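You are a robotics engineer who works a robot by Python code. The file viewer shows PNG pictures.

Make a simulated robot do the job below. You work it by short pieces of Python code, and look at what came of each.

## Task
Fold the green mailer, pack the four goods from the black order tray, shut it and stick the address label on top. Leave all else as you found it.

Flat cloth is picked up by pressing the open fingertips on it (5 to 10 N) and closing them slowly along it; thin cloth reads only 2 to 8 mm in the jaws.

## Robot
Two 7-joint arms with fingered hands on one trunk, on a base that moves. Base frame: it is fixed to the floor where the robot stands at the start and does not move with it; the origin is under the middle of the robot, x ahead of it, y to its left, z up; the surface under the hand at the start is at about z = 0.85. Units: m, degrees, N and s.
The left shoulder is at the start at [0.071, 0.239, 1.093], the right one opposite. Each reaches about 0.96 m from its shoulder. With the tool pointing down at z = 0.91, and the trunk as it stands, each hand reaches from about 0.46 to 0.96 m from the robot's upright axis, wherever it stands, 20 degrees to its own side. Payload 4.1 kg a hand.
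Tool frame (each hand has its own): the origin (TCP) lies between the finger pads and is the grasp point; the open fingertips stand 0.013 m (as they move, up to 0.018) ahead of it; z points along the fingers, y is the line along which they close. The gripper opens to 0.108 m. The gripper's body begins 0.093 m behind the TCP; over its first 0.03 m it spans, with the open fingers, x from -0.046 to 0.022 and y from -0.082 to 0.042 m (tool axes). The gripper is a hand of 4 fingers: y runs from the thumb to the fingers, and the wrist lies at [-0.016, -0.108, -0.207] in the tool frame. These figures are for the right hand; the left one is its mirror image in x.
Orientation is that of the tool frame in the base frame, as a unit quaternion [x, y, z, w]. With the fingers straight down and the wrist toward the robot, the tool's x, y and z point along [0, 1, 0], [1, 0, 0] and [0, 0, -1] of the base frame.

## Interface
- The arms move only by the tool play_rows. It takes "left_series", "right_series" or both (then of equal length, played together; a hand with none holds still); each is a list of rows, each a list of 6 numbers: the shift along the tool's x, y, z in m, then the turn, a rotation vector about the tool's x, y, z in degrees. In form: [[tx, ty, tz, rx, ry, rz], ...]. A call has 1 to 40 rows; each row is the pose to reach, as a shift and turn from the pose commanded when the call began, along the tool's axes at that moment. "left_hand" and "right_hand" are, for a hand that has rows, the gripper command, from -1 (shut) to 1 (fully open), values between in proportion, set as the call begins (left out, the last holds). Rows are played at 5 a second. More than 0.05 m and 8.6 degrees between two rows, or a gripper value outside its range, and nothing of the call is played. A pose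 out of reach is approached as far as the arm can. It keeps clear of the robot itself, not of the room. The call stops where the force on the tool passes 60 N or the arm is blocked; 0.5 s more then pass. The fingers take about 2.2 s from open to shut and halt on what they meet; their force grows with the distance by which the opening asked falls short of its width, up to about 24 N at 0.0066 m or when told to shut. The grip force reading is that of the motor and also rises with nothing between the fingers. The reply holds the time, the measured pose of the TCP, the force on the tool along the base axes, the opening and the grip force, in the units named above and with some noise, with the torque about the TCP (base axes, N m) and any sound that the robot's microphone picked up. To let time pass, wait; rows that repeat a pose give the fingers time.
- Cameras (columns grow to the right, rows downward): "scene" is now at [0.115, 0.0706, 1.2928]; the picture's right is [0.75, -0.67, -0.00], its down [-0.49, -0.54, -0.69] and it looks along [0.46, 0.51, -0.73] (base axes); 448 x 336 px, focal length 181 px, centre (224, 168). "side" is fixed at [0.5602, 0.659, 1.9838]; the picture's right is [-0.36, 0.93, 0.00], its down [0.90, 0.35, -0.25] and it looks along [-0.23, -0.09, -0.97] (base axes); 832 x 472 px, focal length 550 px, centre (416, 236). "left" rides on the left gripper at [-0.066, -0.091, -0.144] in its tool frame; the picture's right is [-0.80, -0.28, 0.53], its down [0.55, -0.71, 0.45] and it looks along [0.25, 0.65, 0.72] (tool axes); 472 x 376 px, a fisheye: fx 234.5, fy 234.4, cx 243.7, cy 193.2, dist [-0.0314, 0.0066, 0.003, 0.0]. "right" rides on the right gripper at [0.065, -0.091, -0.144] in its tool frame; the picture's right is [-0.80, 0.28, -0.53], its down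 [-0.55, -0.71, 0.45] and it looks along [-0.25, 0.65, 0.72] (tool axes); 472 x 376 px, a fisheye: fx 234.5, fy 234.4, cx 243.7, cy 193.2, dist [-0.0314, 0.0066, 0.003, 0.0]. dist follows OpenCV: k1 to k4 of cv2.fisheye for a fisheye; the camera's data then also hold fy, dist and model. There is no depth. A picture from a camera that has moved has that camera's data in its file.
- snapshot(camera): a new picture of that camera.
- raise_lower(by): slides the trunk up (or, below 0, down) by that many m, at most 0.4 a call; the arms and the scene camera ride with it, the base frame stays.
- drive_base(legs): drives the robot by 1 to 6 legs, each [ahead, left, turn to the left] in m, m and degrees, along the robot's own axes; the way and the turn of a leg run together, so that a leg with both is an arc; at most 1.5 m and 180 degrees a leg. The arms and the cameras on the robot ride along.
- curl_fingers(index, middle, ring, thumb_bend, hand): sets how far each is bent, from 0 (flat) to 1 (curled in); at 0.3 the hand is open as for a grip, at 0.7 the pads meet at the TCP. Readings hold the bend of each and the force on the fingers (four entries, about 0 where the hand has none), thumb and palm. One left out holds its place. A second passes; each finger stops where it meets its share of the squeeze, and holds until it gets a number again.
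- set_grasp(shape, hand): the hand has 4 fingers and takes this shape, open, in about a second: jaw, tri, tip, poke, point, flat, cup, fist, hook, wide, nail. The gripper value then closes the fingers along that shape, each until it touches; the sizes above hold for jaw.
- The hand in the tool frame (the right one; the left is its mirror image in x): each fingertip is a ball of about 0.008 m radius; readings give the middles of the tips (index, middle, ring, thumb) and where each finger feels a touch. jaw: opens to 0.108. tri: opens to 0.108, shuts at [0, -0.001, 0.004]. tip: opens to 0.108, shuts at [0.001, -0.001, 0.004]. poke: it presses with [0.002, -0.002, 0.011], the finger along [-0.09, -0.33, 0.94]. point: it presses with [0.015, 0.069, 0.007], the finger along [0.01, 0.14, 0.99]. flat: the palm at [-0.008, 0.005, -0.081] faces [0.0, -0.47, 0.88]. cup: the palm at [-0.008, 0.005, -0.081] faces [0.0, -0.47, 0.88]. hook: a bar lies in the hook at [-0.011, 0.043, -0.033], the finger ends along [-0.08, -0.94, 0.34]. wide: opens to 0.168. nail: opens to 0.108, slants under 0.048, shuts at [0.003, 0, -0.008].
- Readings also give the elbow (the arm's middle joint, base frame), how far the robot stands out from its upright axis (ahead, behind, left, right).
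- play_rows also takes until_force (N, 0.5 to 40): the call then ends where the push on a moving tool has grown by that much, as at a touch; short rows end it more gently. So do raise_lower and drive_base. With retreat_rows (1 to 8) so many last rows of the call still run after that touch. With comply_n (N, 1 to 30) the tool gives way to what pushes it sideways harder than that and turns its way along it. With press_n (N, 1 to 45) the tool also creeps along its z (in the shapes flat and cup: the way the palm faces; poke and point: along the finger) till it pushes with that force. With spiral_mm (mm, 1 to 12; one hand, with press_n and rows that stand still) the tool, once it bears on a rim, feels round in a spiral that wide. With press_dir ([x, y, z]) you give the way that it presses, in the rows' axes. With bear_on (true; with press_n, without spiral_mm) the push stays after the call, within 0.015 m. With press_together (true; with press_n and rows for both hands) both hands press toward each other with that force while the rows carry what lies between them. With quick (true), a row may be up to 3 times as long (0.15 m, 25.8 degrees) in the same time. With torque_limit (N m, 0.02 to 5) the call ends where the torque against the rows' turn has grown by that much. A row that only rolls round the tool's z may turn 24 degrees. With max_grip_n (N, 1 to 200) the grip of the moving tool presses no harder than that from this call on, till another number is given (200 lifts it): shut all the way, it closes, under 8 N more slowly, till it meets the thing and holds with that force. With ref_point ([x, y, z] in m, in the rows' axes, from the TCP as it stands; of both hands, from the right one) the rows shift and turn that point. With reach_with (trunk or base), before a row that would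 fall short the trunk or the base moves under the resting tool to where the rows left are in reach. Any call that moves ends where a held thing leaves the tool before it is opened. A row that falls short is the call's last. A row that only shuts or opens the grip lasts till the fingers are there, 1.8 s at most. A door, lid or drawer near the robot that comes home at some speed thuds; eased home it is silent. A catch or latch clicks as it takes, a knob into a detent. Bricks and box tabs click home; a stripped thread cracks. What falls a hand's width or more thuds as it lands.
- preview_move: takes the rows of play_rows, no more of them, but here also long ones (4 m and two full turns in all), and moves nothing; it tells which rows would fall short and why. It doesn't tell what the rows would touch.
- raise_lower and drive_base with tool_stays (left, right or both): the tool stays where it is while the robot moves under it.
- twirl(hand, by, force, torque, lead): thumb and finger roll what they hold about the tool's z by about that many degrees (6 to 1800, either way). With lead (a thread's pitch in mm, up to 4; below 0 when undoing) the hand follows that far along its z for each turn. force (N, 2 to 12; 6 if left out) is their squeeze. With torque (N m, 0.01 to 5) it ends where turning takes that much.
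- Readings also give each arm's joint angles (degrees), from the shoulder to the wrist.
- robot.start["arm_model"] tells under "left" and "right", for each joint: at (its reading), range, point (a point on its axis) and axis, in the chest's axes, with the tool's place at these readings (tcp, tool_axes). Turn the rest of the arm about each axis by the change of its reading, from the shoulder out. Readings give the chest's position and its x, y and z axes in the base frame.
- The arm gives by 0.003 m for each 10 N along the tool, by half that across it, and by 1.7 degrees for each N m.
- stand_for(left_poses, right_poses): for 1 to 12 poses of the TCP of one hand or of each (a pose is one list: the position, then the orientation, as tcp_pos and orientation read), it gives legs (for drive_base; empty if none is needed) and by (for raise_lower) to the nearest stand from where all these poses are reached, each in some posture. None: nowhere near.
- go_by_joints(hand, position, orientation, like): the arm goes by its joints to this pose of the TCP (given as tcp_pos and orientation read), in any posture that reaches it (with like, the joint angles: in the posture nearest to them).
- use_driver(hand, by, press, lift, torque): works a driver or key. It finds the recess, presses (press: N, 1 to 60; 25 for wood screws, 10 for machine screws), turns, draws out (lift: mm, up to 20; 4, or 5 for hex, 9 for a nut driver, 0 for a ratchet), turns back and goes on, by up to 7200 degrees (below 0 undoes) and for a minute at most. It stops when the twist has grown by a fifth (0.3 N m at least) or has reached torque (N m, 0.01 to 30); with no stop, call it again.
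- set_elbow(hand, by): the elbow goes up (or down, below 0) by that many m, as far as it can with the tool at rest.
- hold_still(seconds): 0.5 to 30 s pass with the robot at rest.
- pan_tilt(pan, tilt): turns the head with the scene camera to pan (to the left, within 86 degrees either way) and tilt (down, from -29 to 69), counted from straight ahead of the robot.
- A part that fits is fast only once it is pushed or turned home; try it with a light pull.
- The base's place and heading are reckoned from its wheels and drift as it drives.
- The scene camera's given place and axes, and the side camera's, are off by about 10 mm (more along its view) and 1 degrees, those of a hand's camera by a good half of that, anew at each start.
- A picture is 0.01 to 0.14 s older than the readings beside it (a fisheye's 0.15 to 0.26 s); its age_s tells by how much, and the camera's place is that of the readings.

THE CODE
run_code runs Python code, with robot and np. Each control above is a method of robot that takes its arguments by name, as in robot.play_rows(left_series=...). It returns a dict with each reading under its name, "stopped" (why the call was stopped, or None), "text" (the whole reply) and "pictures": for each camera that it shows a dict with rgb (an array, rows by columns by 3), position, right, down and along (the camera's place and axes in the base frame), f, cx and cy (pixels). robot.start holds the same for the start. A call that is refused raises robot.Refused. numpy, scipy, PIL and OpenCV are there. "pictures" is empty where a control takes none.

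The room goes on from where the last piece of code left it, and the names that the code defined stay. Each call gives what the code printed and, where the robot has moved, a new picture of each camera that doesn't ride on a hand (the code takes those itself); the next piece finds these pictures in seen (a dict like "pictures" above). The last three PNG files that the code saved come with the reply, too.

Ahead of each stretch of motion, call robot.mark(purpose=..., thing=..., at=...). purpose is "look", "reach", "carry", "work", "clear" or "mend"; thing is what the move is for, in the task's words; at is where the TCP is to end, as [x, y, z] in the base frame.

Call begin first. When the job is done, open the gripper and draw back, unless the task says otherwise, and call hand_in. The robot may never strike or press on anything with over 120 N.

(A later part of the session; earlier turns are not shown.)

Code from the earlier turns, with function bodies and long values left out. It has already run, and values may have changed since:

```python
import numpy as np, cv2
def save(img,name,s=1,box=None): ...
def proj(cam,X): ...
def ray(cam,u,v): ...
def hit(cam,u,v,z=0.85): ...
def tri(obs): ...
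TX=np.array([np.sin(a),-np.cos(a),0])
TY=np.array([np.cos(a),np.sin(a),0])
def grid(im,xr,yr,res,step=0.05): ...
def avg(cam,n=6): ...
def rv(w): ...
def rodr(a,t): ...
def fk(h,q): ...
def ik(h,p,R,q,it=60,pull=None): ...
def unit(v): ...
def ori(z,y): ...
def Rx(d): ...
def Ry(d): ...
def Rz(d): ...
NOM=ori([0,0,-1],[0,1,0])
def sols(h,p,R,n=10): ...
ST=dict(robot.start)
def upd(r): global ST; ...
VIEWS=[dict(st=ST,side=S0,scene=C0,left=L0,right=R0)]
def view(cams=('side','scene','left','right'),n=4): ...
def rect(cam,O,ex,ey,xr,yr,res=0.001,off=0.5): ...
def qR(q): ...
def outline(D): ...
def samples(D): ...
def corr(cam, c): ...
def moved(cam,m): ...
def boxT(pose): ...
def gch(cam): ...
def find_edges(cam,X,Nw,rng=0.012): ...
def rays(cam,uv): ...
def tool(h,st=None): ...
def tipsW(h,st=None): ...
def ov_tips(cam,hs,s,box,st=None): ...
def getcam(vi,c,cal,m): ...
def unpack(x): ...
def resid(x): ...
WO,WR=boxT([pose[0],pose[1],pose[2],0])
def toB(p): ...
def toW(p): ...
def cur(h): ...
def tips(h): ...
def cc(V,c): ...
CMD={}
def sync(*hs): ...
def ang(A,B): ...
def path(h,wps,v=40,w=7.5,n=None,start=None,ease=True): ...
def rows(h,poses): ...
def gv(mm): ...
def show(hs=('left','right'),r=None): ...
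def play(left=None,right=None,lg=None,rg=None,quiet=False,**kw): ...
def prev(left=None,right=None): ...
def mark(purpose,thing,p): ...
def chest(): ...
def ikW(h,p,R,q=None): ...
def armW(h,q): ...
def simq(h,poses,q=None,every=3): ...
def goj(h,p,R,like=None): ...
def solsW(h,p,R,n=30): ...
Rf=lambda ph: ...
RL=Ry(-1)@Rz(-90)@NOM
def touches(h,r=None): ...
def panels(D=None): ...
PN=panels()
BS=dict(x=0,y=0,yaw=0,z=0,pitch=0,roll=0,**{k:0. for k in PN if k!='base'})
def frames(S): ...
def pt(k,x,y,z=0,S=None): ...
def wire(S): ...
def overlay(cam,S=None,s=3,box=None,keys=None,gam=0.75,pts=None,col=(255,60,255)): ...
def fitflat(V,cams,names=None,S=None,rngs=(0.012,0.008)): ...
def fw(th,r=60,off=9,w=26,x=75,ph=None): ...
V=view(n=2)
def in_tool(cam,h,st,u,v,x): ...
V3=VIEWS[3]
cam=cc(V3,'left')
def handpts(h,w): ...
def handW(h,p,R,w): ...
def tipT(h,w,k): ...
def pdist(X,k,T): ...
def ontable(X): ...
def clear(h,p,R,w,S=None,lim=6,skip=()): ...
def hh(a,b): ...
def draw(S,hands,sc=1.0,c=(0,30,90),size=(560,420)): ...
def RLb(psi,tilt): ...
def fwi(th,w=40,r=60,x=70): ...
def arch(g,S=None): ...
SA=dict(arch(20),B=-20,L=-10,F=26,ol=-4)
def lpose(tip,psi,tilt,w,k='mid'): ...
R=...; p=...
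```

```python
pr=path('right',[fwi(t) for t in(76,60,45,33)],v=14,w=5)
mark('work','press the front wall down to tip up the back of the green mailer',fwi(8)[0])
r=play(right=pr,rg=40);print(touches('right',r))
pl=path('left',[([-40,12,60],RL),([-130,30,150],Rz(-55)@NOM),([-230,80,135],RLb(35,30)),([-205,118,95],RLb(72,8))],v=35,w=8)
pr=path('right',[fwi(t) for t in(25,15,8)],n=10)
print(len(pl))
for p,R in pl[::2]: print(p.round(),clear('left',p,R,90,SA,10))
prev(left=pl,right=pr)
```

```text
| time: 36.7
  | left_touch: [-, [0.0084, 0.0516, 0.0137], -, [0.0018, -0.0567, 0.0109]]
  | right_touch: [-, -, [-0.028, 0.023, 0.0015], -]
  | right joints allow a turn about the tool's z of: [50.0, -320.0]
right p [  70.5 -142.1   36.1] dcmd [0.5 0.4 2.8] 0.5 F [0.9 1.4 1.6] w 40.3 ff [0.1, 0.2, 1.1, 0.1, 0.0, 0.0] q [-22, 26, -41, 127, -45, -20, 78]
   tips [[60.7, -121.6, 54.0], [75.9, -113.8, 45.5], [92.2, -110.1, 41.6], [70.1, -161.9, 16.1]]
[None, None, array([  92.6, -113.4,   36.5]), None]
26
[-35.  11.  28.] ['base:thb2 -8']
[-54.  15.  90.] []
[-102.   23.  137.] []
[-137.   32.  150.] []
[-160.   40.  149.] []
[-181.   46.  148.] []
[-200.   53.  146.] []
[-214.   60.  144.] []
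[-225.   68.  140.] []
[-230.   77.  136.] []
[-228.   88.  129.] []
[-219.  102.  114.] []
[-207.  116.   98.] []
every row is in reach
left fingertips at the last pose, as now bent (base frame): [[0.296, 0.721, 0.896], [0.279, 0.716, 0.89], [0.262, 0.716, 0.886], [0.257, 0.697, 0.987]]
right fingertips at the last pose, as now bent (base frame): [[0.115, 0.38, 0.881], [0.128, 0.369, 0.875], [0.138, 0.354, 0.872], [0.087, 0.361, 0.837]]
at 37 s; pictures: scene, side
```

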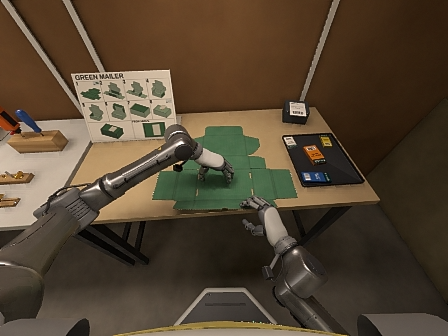

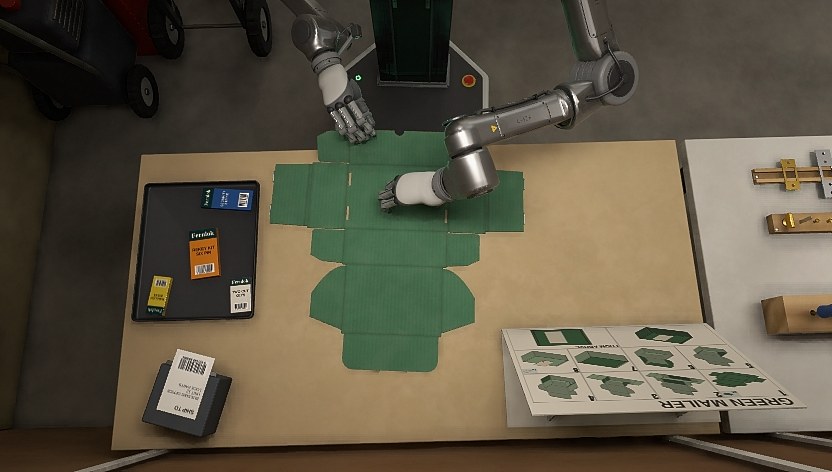

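```python
pr=path('right',[fwi(t) for t in(25,15,7)],n=7,ease=False)
mark('reach','back wall of the green mailer',pl[-1][0])
r=play(left=[CMD['left']]*2+pl,right=pr,lg=90);print(touches('right',r))
V=view(n=2)
save(np.hstack([overlay(cc(V,c),SA,1.8) for c in('left','right')]),'a.png')
save(np.hstack([overlay(cc(V,'side'),SA,3,(250,110,560,390)),overlay(cc(V,'scene'),SA,5.6,(130,100,320,250))]),'b.png')
```

```text
| time: 43.5
  | right_touch: [-, -, [-0.0301, 0.0232, 0.003], -]
  | left joints allow a turn about the tool's z of: [150.0, -70.0]
  | right joints allow a turn about the tool's z of: [20.0, -300.0]
left p [-204.4  119.1   90.5] dcmd [ 0.6  1.1 -4.5] 0.6 F [0.2 0.3 0.2] w 87.4 ff [0.0, 0.1, 0.0, 0.0, 0.0, 0.1] q [30, 36, -10, 92, 81, -85, 106]
   tips [[-207.6, 143.7, 42.3], [-207.5, 125.8, 36.7], [-212.8, 107.5, 31.7], [-196.8, 97.6, 137.6]]
right p [  72.3 -151.8    6.1] dcmd [2.3 1.9 0.4] 0.2 F [ 0.  -0.9  1. ] w 41.0 ff [0.0, 0.1, 1.5, 0.1, 0.1, 0.0] q [-35, 6, -26, 115, -54, 14, 68]
   tips [[62.5, -135.4, 27.8], [77.5, -126.8, 21.1], [94.3, -120.7, 16.2], [71.9, -167.3, -17.5]]
[None, None, array([  95.2, -121.7,   10.7]), None]
at 44 s; pictures: scene, side, a.png, b.png
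```

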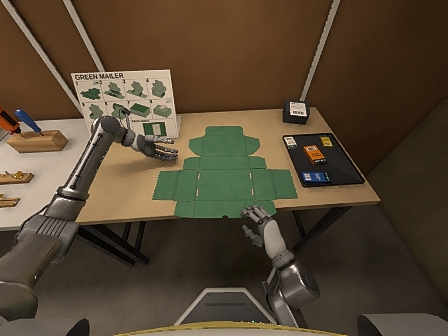

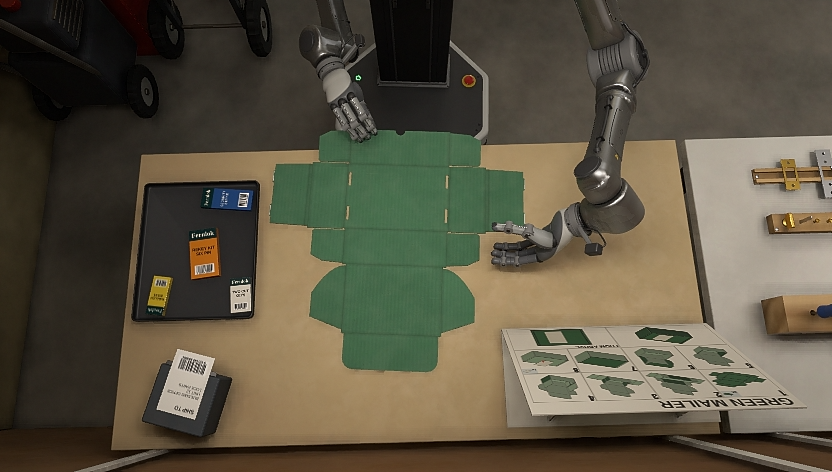

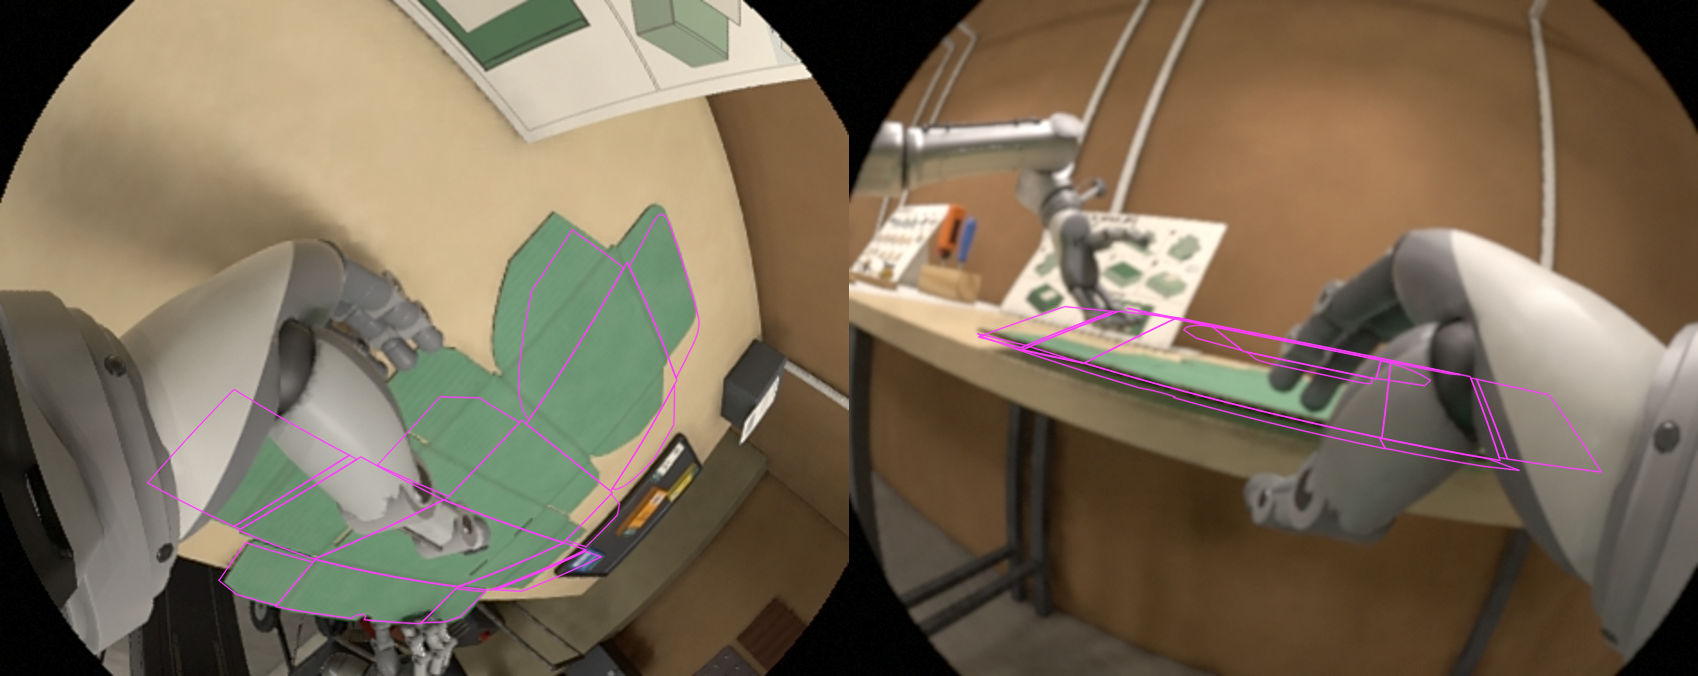

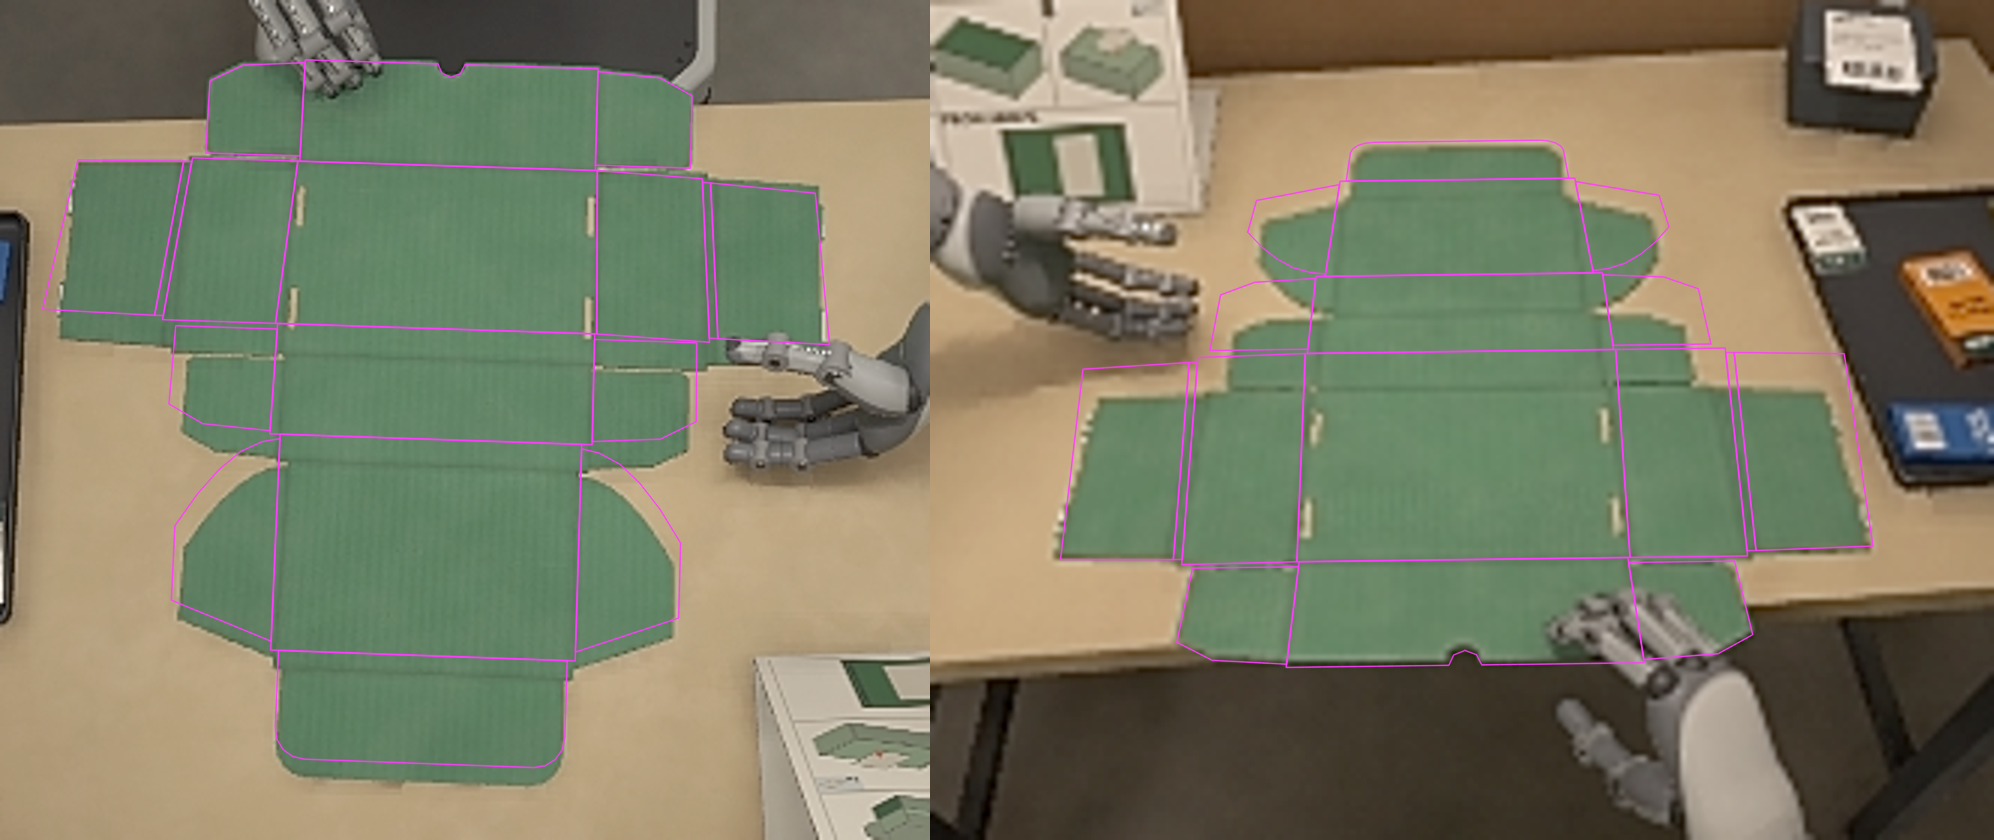

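```python
x=fitflat(V,['side','left'],['lid','eB','r','l']);BS.update(x=x[0],y=x[1],yaw=x[2])
def lifted(h,S=None):
    S=dict(S or BS);g=np.arcsin(h/442.);S.update(pitch=-np.degrees(g),z=368*np.sin(g),y=S['y']+368*(1-np.cos(g)));return S
for h in(40,70,100): print(h,clear('left',*cur('left'),90,lifted(h),15))
for x in(-205,-170,-140,-100):
    p,R=lpose([x,130,24],72,8,90);print(x,p.round(),clear('left',p,R,90,lifted(100),12))
Rp=Rf(55);t=np.radians(30);pp=np.array([70,-71,1])+57*np.array([0,-np.cos(t),np.sin(t)])-Rp@[0,0,3]
print(pp,clear('right',pp,Rp,3,dict(BS,F=30),6))
simq('right',[(pp,Rp),(pp+[0,6,50],Rp),(pp+[0,14,100],Rp),(pp+[0,30,150],Rp)],every=1)
```

```text
flat fit ['side', 'left'] 221 [1.35 2.53 0.98] 0.78
40 []
70 []
100 []
-205 [-202.  123.   78.] ['table:mid1 9']
-170 [-167.  123.   78.] ['il:palm20 3', 'table:mid1 9']
-140 [-137.  123.   78.] ['eBl:idx0 3', 'il:palm20 2', 'table:mid1 9']
-100 [-97. 123.  78.] ['B:idx1 9', 'eBl:idx0 -11', 'wl:idx1 11', 'ol:palm20 -1', 'sl:palm20 1', 'il:palm20 0', 'table:mid1 9']
[  71.72072931 -122.37647823   30.90953893] ['F:rngT -1']
0 [-30, 3, -23, 114, -53, 17, 66] elbow [ 250. -645.   46.] 
1 [-27, 11, -28, 122, -56, 5, 74] elbow [ 298. -626.   41.] 
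2 [-19, 21, -35, 129, -57, -11, 82] elbow [ 369. -575.   41.] 
3 [-7, 31, -42, 136, -51, -27, 83] elbow [ 428. -495.   53.]
at 44 s; pictures: none, as the robot has not moved
```

```python
mark('reach','front wall of the green mailer',pp)
pr=path('right',[(pp,Rp)],n=6)
r=play(right=pr+[pr[-1]]*2,rg=0,max_grip_n=12);print(touches('right',r))
mark('work','lift the near end of the green mailer',pp+[0,14,100])
pr=path('right',[(pp+[0,4,50],Rp),(pp+[0,14,100],Rp)],v=14)
r=play(right=pr);print(touches('right',r))
V=view(n=2);SA=dict(lifted(100),F=43)
save(np.hstack([overlay(cc(V,c),SA,1.8) for c in('left','right')]),'a.png')
save(np.hstack([overlay(cc(V,'side'),SA,3,(250,110,560,390)),overlay(cc(V,'scene'),SA,5.6,(130,100,320,250))]),'b.png')
```

```text
| time: 45.6
  | right joints allow a turn about the tool's z of: [20.0, -300.0]
right p [  74.  -122.7   30.8] dcmd [ 2.3 -0.3 -0.1] 0.6 F [-0.4 -0.2  0.1] w 12.5 ff [0.3, 0.0, 0.0, 0.0, 0.3, 0.0] q [-31, 4, -23, 114, -52, 17, 66]
   tips [[65.7, -119.5, 37.5], [79.7, -101.0, 45.5], [96.3, -94.2, 43.6], [71.8, -127.4, 20.7]]
None
  | time: 48.0
  | right_touch: [[0.0088, 0.0028, 0.0034], -, -, [0.0021, 0.0002, 0.0038]]
  | right joints allow a turn about the tool's z of: [50.0, -300.0]
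right p [  73.6 -107.2  132.1] dcmd [1.9 1.2 1.2] 0.4 F [ 0.4  0.8 -1.3] w 6.8 ff [8.3, 0.0, 0.0, 0.1, 8.6, 0.0] q [-19, 21, -34, 130, -57, -10, 82]
   tips [[63.1, -102.9, 140.2], [80.6, -90.2, 142.3], [97.0, -83.0, 139.0], [70.0, -109.5, 127.8]]
[array([  64.4, -107.4,  135.7]), None, None, array([  69.7, -105.5,  131.2])]
at 48 s; pictures: scene, side, a.png, b.png
```

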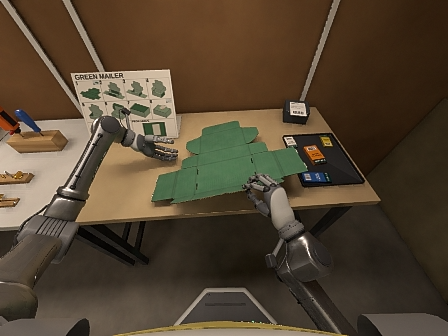

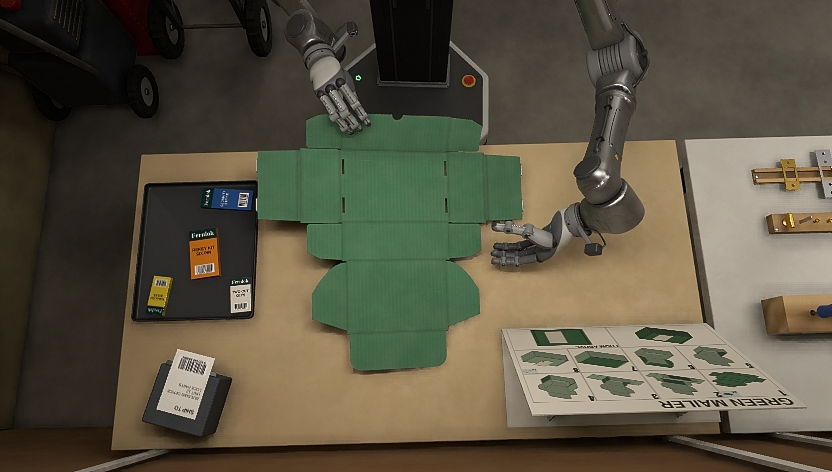

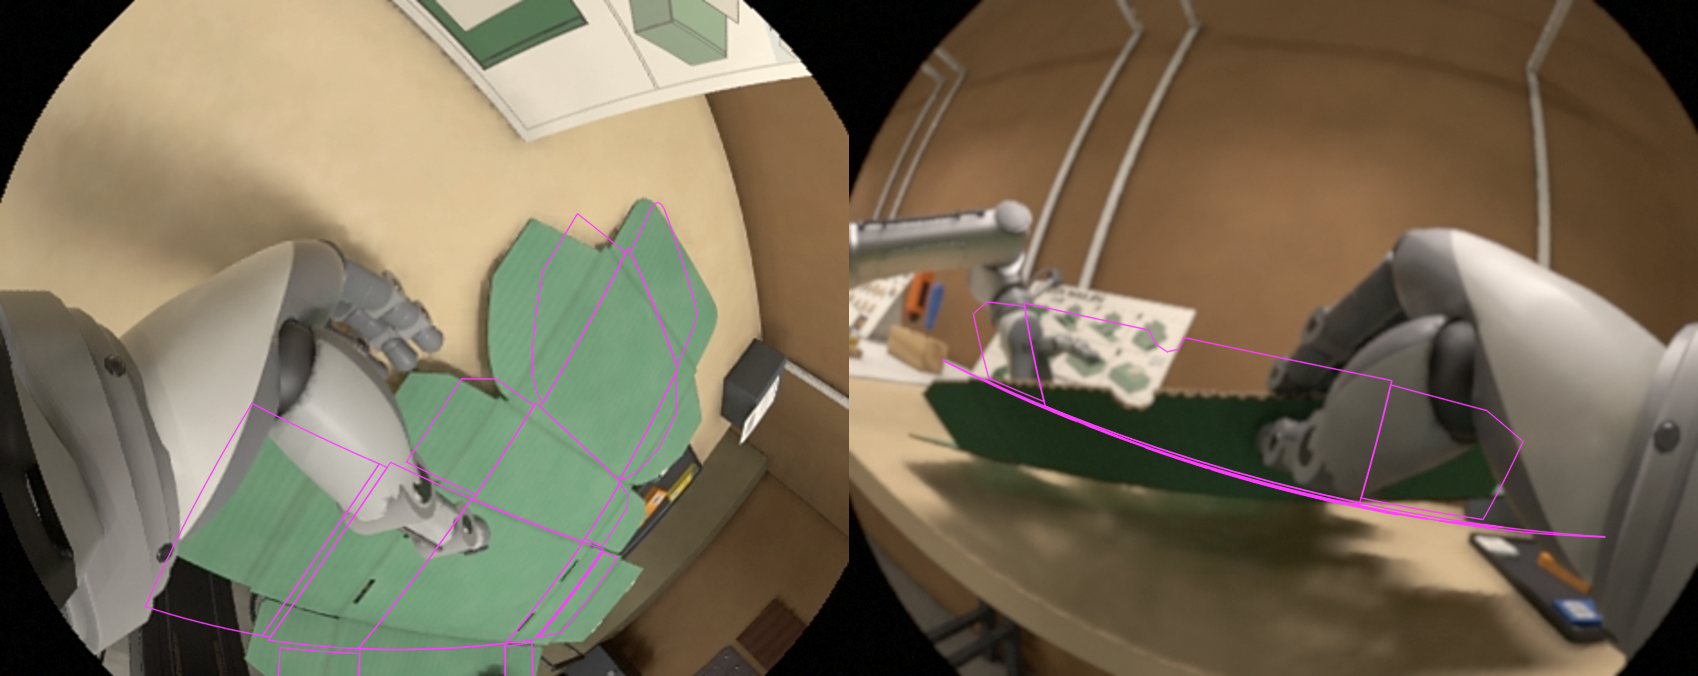

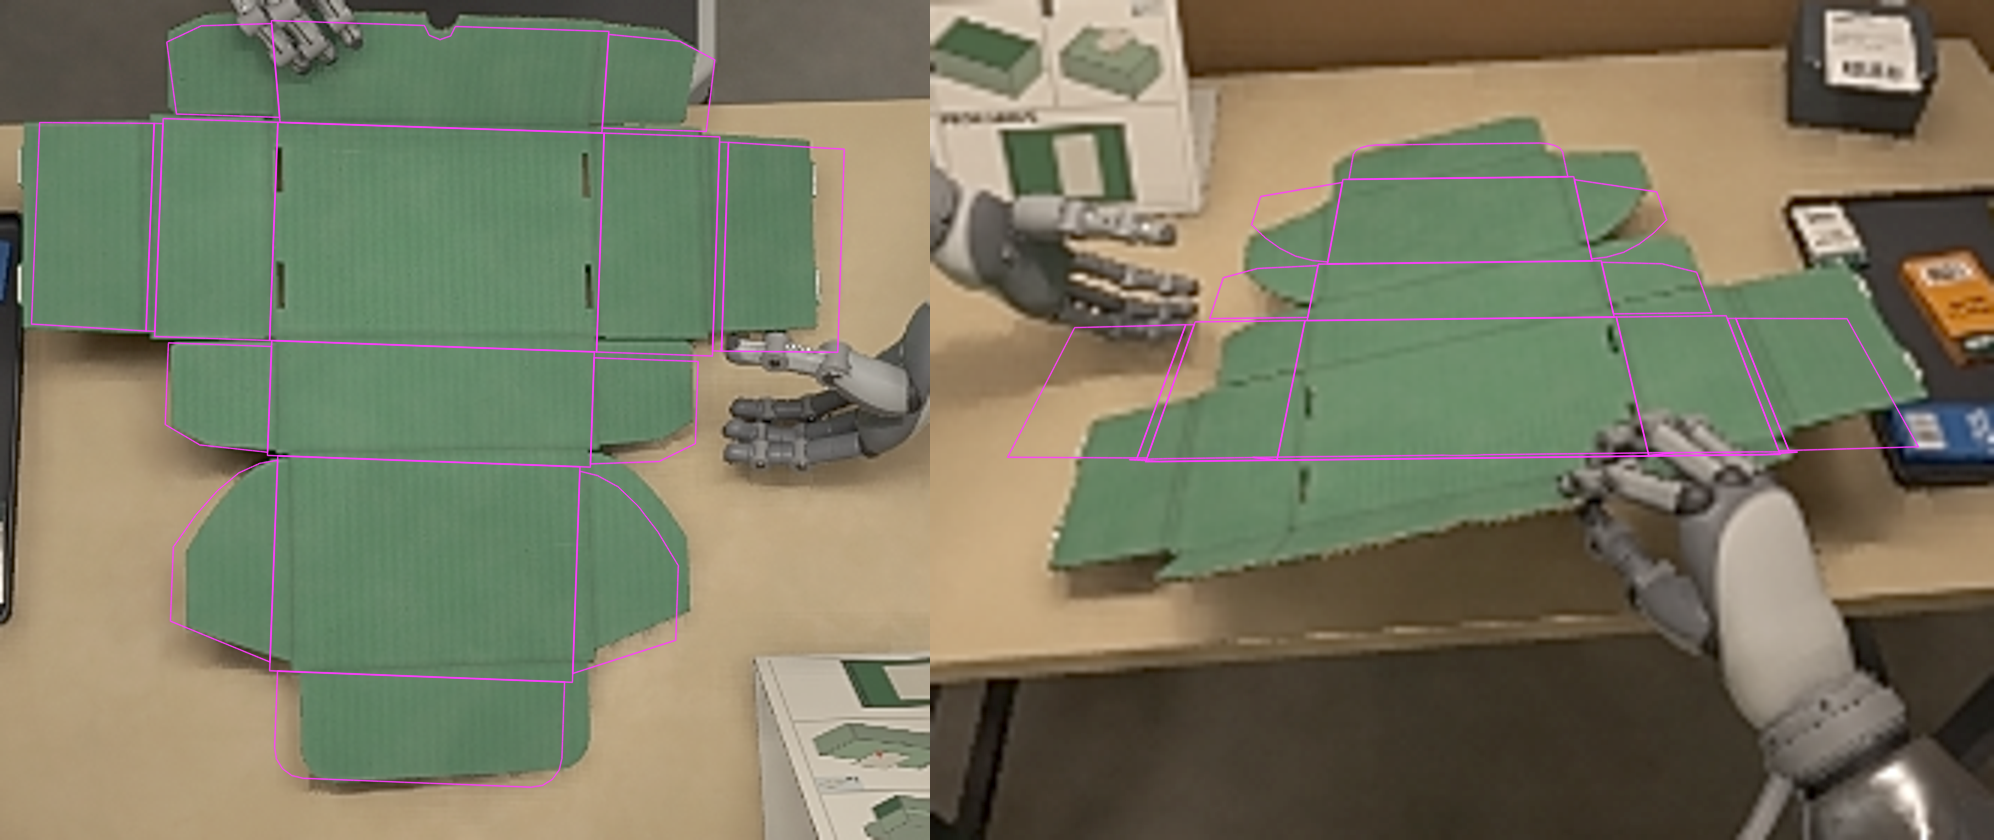

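```python
def gmask(cam):
    im=cam['rgb'].astype(float)+1;r_,g_,b_=im[...,0],im[...,1],im[...,2]
    q=g_/r_;green=(q>1.15)&(g_>1.08*b_);tan=(q<0.93)&(r_>1.3*b_)&(r_>45)
    known=cv2.morphologyEx((green|tan).astype(np.uint8),cv2.MORPH_CLOSE,np.ones((3,3),np.uint8))>0
    return np.clip((q-0.86)/(1.25-0.86),0,1).astype(np.float32),known
def sil(cam,S,box,ss=3):
    im=np.zeros(((box[3]-box[1])*ss,(box[2]-box[0])*ss),np.uint8)
    for k,Pq in wire(S).items():
        Q=np.vstack([np.linspace(a,b,6,endpoint=False) for a,b in zip(Pq,np.roll(Pq,-1,0))]) if cam.get('model') else Pq
        uv=(proj(cam,toB(Q))-box[:2])*ss-0.5
        if np.isfinite(uv).all() and abs(uv).max()<2e4: cv2.fillPoly(im,[np.round(uv*16).astype(np.int32)],255,cv2.LINE_8,4)
    return cv2.resize(im,None,fx=1/ss,fy=1/ss,interpolation=cv2.INTER_AREA).astype(np.float32)/255
def silfit(V,cams,keys,S=None,blurs=(4,2,1),prior=0.02):
    S=dict(S or BS);data=[]
    for c in cams:
        cam=cc(V,c);g,kn=gmask(cam);H,W=g.shape
        uv=proj(cam,toB(np.vstack(list(wire(S).values()))));uv=uv[np.isfinite(uv).all(1)]
        box=(int(max(0,uv[:,0].min()-25)),int(max(0,uv[:,1].min()-25)),int(min(W,uv[:,0].max()+25)),int(min(H,uv[:,1].max()+25)))
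        sl=np.s_[box[1]:box[3],box[0]:box[2]];data.append((cam,box,g[sl],kn[sl].astype(np.float32),{'side':1,'scene':1}.get(c,.5)))
    x=np.array([S[k] for k in keys],float);x0=x.copy()
    for b in blurs:
        def res(x):
            S2=dict(S,**dict(zip(keys,x)));o=[prior*(x-x0)]
            for cam,box,g,kn,w in data: o.append(w*cv2.GaussianBlur((sil(cam,S2,box)-g)*kn,(0,0),b)[::max(1,b),::max(1,b)].ravel()*b)
            return np.concatenate(o).astype(float)
        for it in range(7):
            r0=res(x);st=np.array([.4 if k in('yaw','pitch','roll') else 1. if k in 'xyz' else 1.5 for k in keys])*max(1,b/2)
            J=np.stack([(res(x+e*s)-res(x-e*s))/(2*s) for e,s in zip(np.eye(len(x)),st)],1);w=1/np.sqrt(1+(r0/(0.3*b))**2)
            dx=-np.linalg.solve((J*w[:,None]).T@J+1e-3*np.eye(len(x)),(J*w[:,None]).T@r0);x=x+np.clip(dx,-12,12)
            if abs(dx).max()<0.15: break
    S.update({k:round(float(v),1) for k,v in zip(keys,x)});print({k:S[k] for k in keys});return S
def look(V,S,name='a.png',hands=('left','right'),keys=None):
    top=np.hstack([overlay(cc(V,'side'),S,2.9,(250,100,560,345),keys),overlay(cc(V,'scene'),S,4.74,(135,90,315,240),keys)[:710]])
    save(top,name)
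    if hands: save(np.hstack([overlay(cc(V,c),S,1.9,keys=keys) for c in hands]),'h'+name)
SA=silfit(V,['side','scene','left'],['x','y','z','yaw','pitch','roll','F','B','L','T','ol','or'],dict(SA,roll=-12,z=70),blurs=(8,4,2,1))
look(V,SA)
```

```text
{'x': 3.1, 'y': 2.7, 'z': 70.3, 'yaw': 4.3, 'pitch': -9.7, 'roll': -11.1, 'F': 34.1, 'B': 3.8, 'L': -2.2, 'T': -2.2, 'ol': 0.2, 'or': 0.4}
at 48 s; pictures: a.png, ha.png
```

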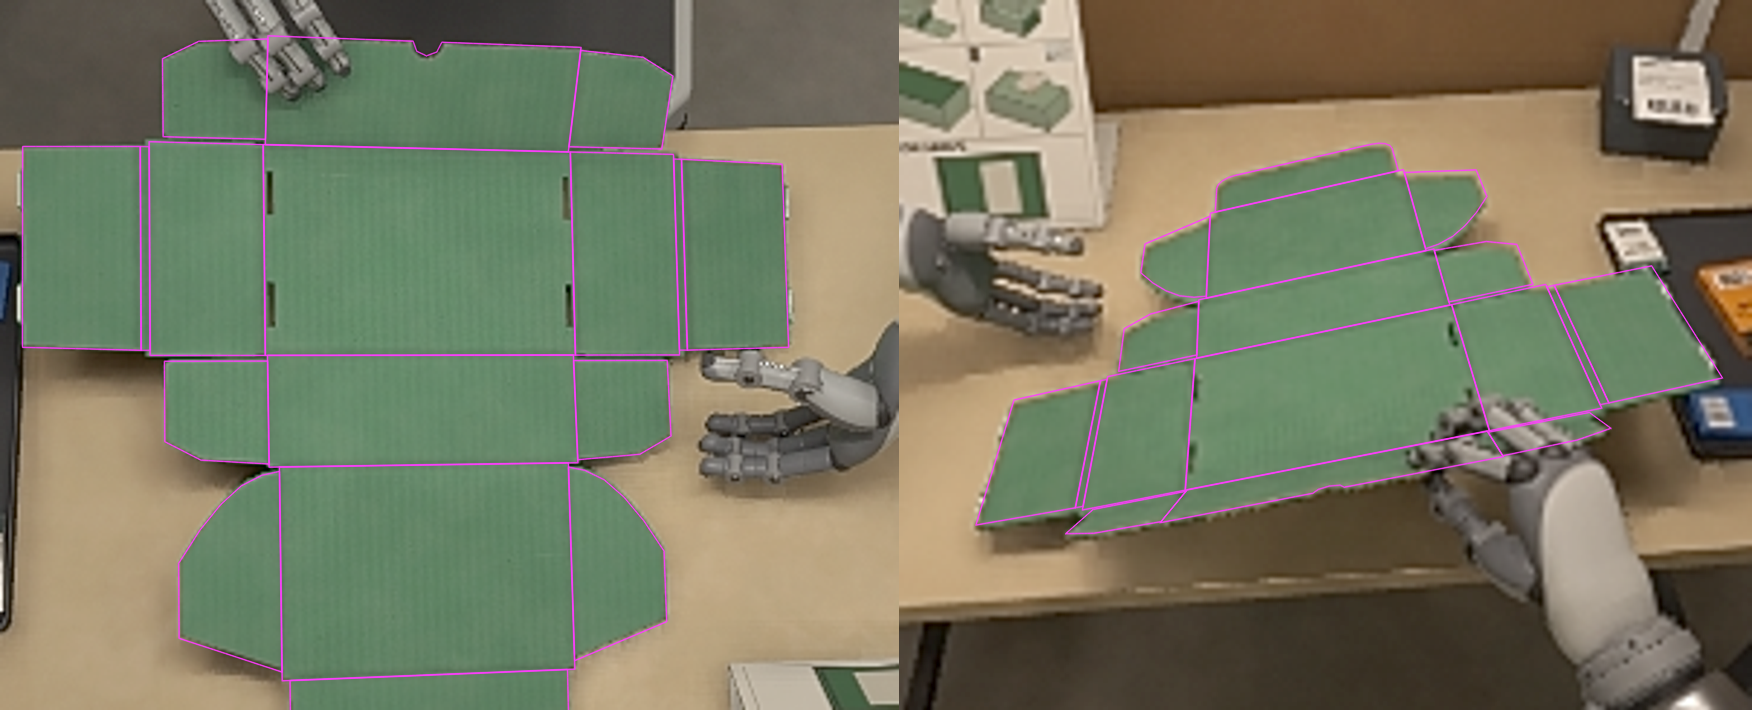

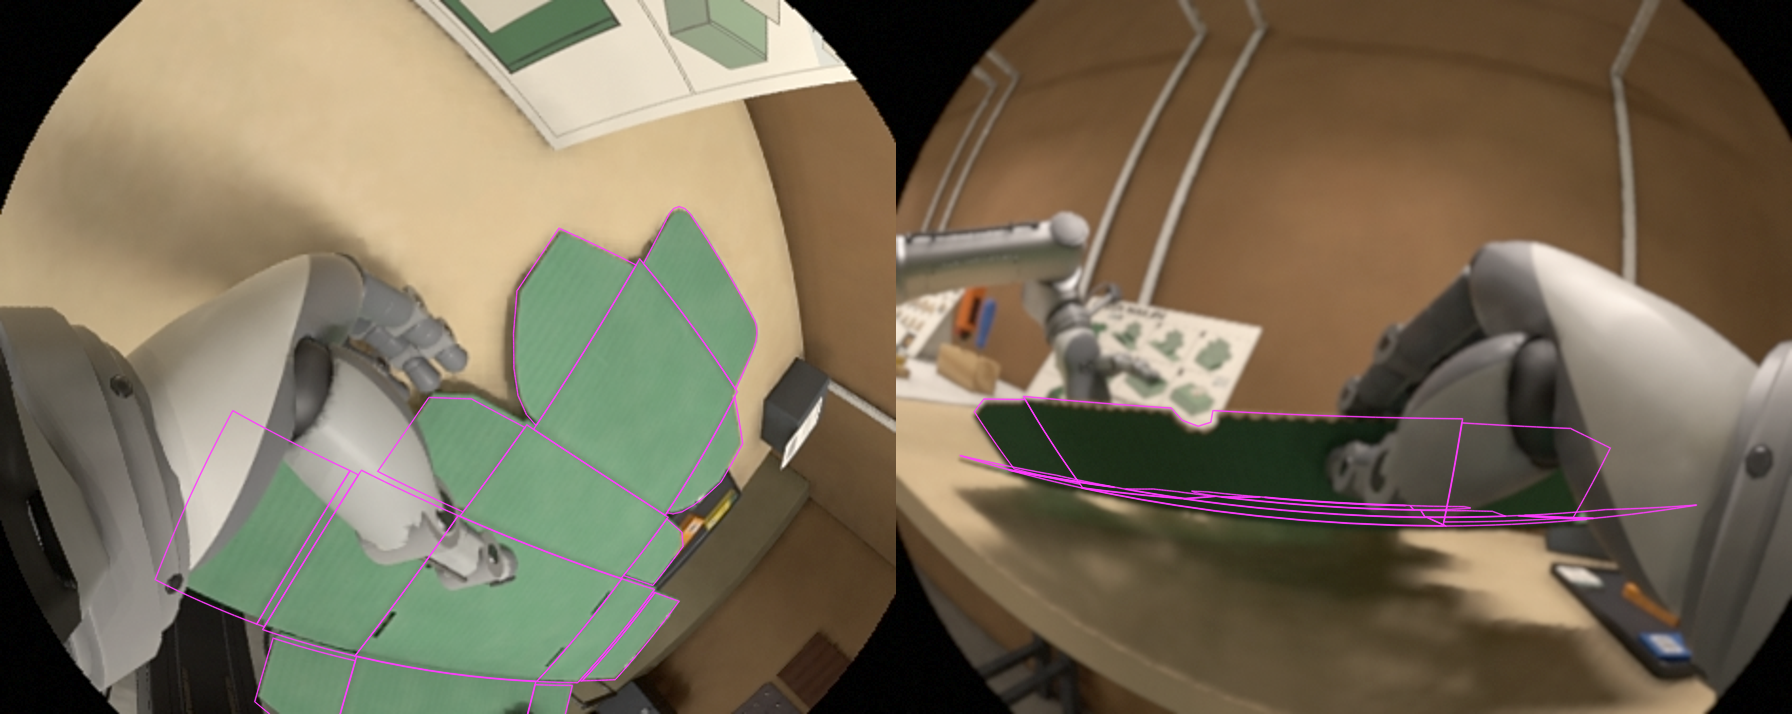

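```python
p0,R0=CMD['right'];c0=np.array([67,-106,133.]);Q=Ry(20)
tg=(c0+Q@(p0-c0)+[0,0,5],Q@R0)
mark('work','level the lifted green mailer',tg[0])
r=play(right=path('right',[tg],w=4));print(touches('right',r))
V=view(n=2)
SA=silfit(V,['side','scene','left'],['x','y','z','yaw','pitch','roll','F','B','L'],dict(SA,roll=-3,z=82),blurs=(8,4,2,1))
look(V,SA)
```

```text
| time: 49.9
  | right_touch: [[0.0091, 0.0028, 0.003], -, -, [0.0021, -0.0002, 0.0037]]
  | right joints allow a turn about the tool's z of: [50.0, -220.0]
right p [  72.1 -108.5  135. ] dcmd [ 1.4 -0.1  0.6] 0.2 F [ 0.7 -0.1 -0.9] w 6.1 ff [8.7, 0.0, 0.0, 0.0, 9.2, 0.0] q [-28, 2, -25, 123, -49, 11, 81]
   tips [[65.0, -104.2, 146.2], [82.1, -91.5, 142.2], [96.3, -86.0, 132.9], [67.3, -110.8, 132.1]]
[array([  64.8, -109.1,  141.8]), None, None, array([  68.1, -107.1,  135.2])]
{'x': -4.3, 'y': 4.0, 'z': 82.5, 'yaw': 3.7, 'pitch': -11.0, 'roll': -1.3, 'F': 32.3, 'B': -3.2, 'L': 2.2}
at 50 s; pictures: scene, side, a.png, ha.png
```

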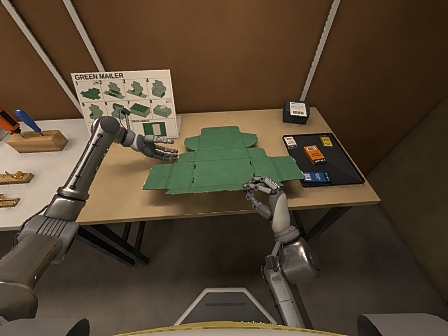

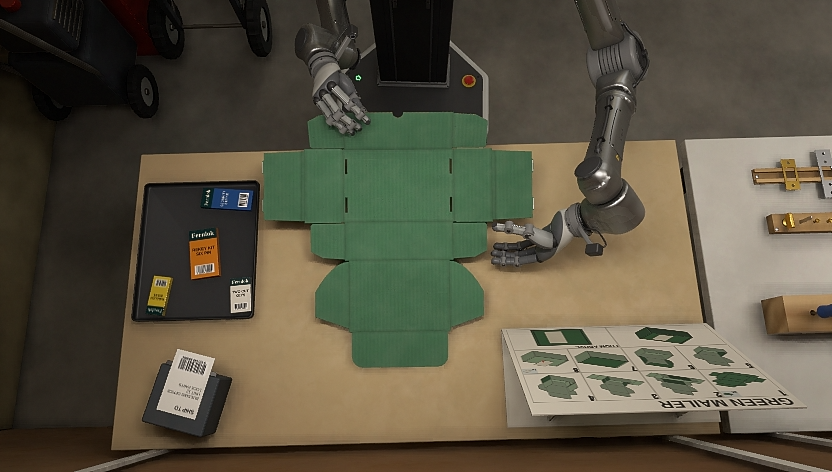

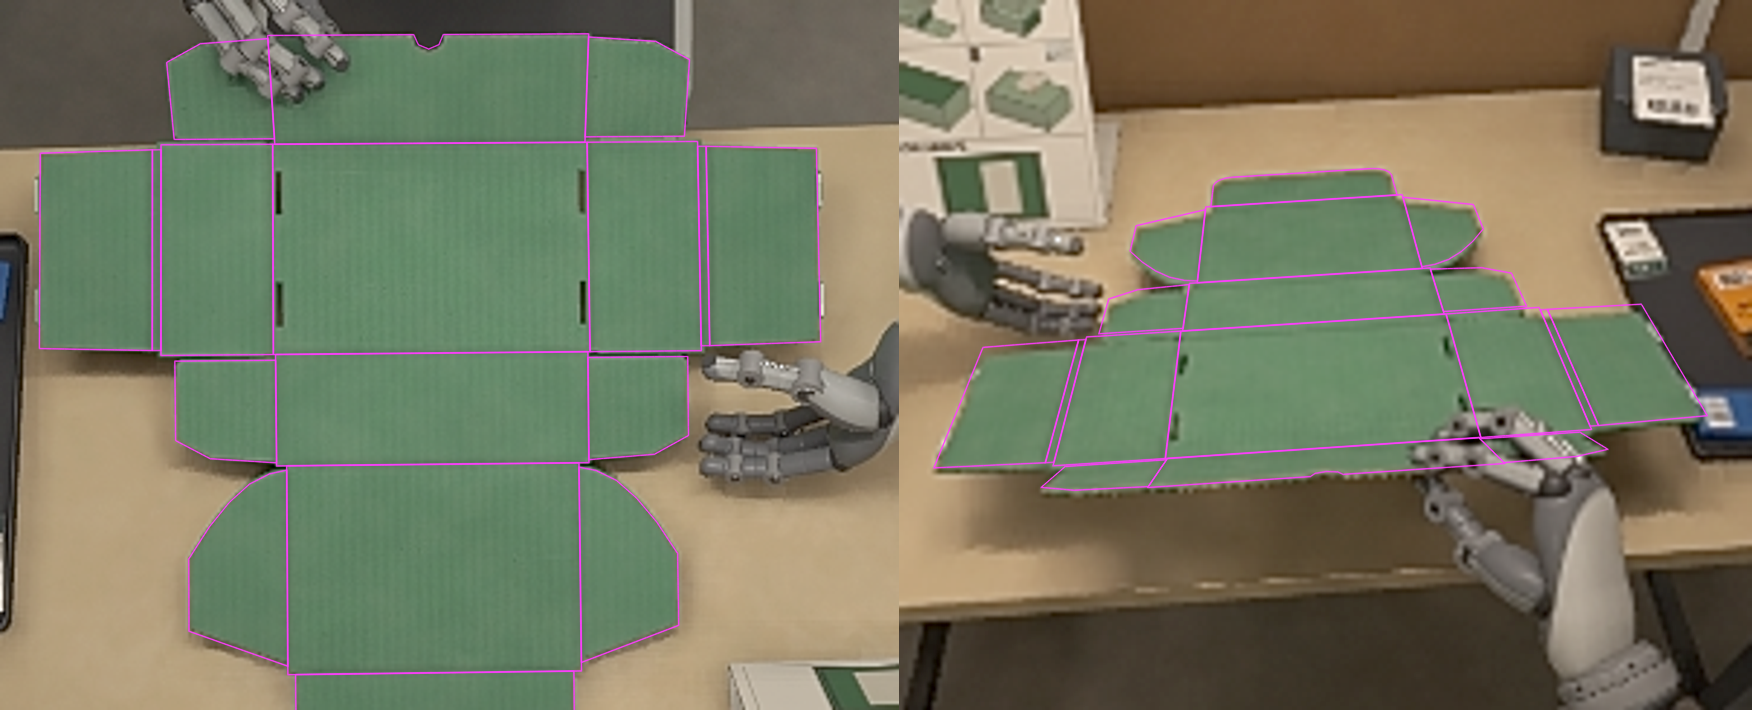

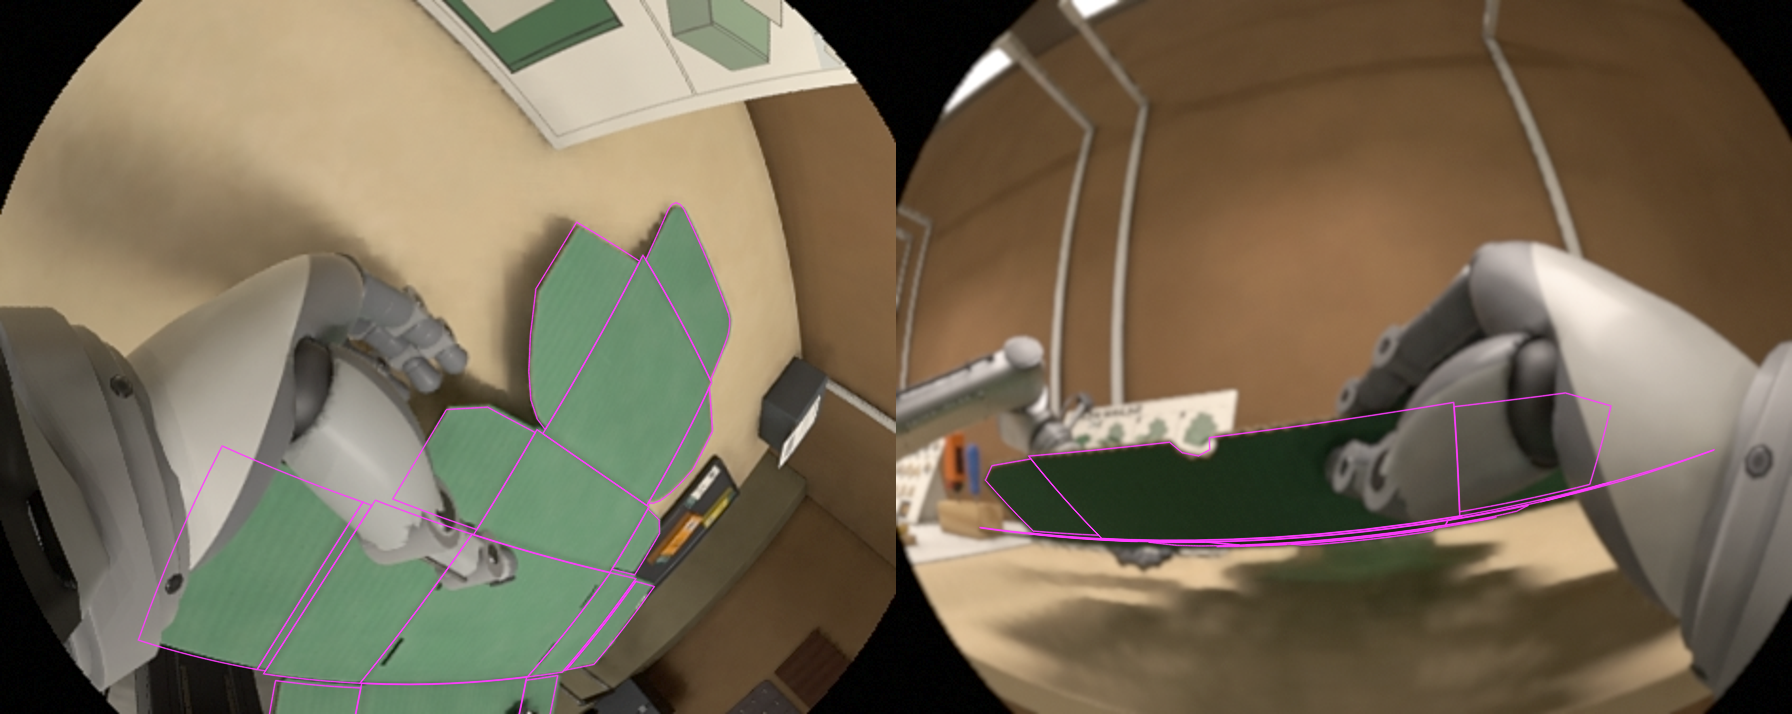

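```python
def lpose(tip,psi,tilt,w,k='mid',yaw=0):
    R=Rz(yaw)@RLb(psi,tilt);return np.array(tip,float)-R@tipT('left',w,k),R
SB=dict(SA,pitch=-12.8,z=95,B=0,L=0,T=0,roll=-1,y=6)
print([pt('B',-100,y,0,SB).round() for y in(90,110,130,150)],pt('eBl',-179,110,0,SB).round())
for x in(-207,-180,-150,-120,-105):
    p,R=lpose([x,121+(x+105)*.06,35],84,-2,60,yaw=3.5);print(x,p.round(),clear('left',p,R,60,SB,12))
pin,Rin=p,R
save(draw(SB,[('left',p,R,60),('right',*cur('right'),3)],0.8,(-40,20,80)),'a.png')
simq('left',path('left',[lpose([-207,115,35],84,-2,60,yaw=3.5),(pin,Rin)]),every=3)
```

```text
[array([-110.,   87.,   74.]), array([-111.,  106.,   70.]), array([-112.,  126.,   65.]), array([-113.,  145.,   61.])] [-190.  101.   68.]
-207 [-213.  121.   74.] ['table:mid0 4']
-180 [-186.  122.   74.] ['table:mid0 4']
-150 [-156.  124.   74.] ['il:palm20 9', 'table:mid0 4']
-120 [-126.  126.   74.] ['eBl:palm00 11', 'il:palm20 8', 'table:mid0 4']
-105 [-111.  127.   74.] ['eBl:palm00 -1', 'ol:palm20 11', 'sl:palm20 11', 'il:palm20 7', 'table:mid0 4']
0 [30, 35, -10, 90, 83, -85, 106] elbow [-432. -265.  144.] 
3 [31, 31, -9, 85, 87, -85, 111] elbow [-409. -258.  132.] 
6 [32, 27, -13, 88, 82, -81, 117] elbow [-378. -249.  121.]
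at 50 s; pictures: a.png
```

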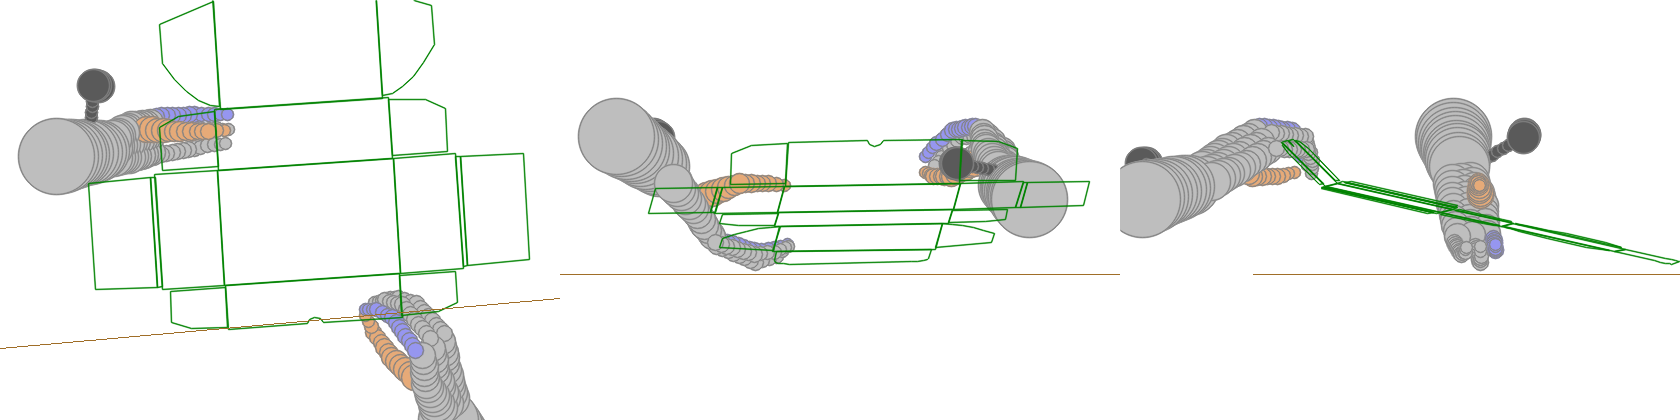

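```python
SC=dict(arch(12.5,dict(BS,x=-2,y=2,yaw=3.5)),F=56)
for tilt in(-2,-8):
  for x in(-112,-106,-100):
    p,R=lpose([x,121,35],80,tilt,60,yaw=3.5)
    print(tilt,x,clear('left',p,R,60,dict(SA,B=0,L=0),8),'|',clear('left',p,R,60,SC,8))
```

```text
-2 -112 ['B:idxT 6', 'L:idxT 7', 'eBl:palm00 1', 'wl:idxT 8', 'table:mid0 5'] | ['B:rngT 0', 'L:idxT 3', 'eBl:rng0 -5', 'wl:idxT 4', 'table:mid0 5']
-2 -106 ['B:idxT 6', 'L:idxT 7', 'eBl:palm00 -5', 'il:palm20 8', 'table:mid0 5'] | ['B:rngT 0', 'L:idxT 3', 'eBl:rng0 -7', 'wl:idxT 6', 'table:mid0 5']
-2 -100 ['B:idxT 6', 'L:idxT 7', 'eBl:palm00 -10', 'ol:palm20 6', 'sl:palm20 8', 'il:palm20 7', 'table:mid0 5'] | ['B:rngT 0', 'L:idxT 3', 'eBl:palm10 -8', 'wl:idx2 7', 'table:mid0 5']
-8 -112 ['B:idxT 6', 'L:idxT 7', 'eBl:palm00 5', 'wl:idxT 8', 'il:palm21 6', 'table:mid0 0'] | ['B:rngT 1', 'L:idxT 3', 'eBl:rngT 1', 'wl:idxT 4', 'table:mid0 0']
-8 -106 ['B:idxT 6', 'L:idxT 7', 'eBl:palm00 1', 'il:palm21 5', 'table:mid0 0'] | ['B:rngT 1', 'L:idxT 3', 'eBl:palm20 -3', 'wl:idxT 6', 'table:mid0 0']
-8 -100 ['B:idxT 7', 'L:idxT 7', 'eBl:palm00 -4', 'il:palm21 5', 'table:mid0 0'] | ['B:rngT 1', 'L:idxT 3', 'eBl:palm20 -9', 'wl:idx2 8', 'table:mid0 0']
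at 50 s; pictures: none, as the robot has not moved
```

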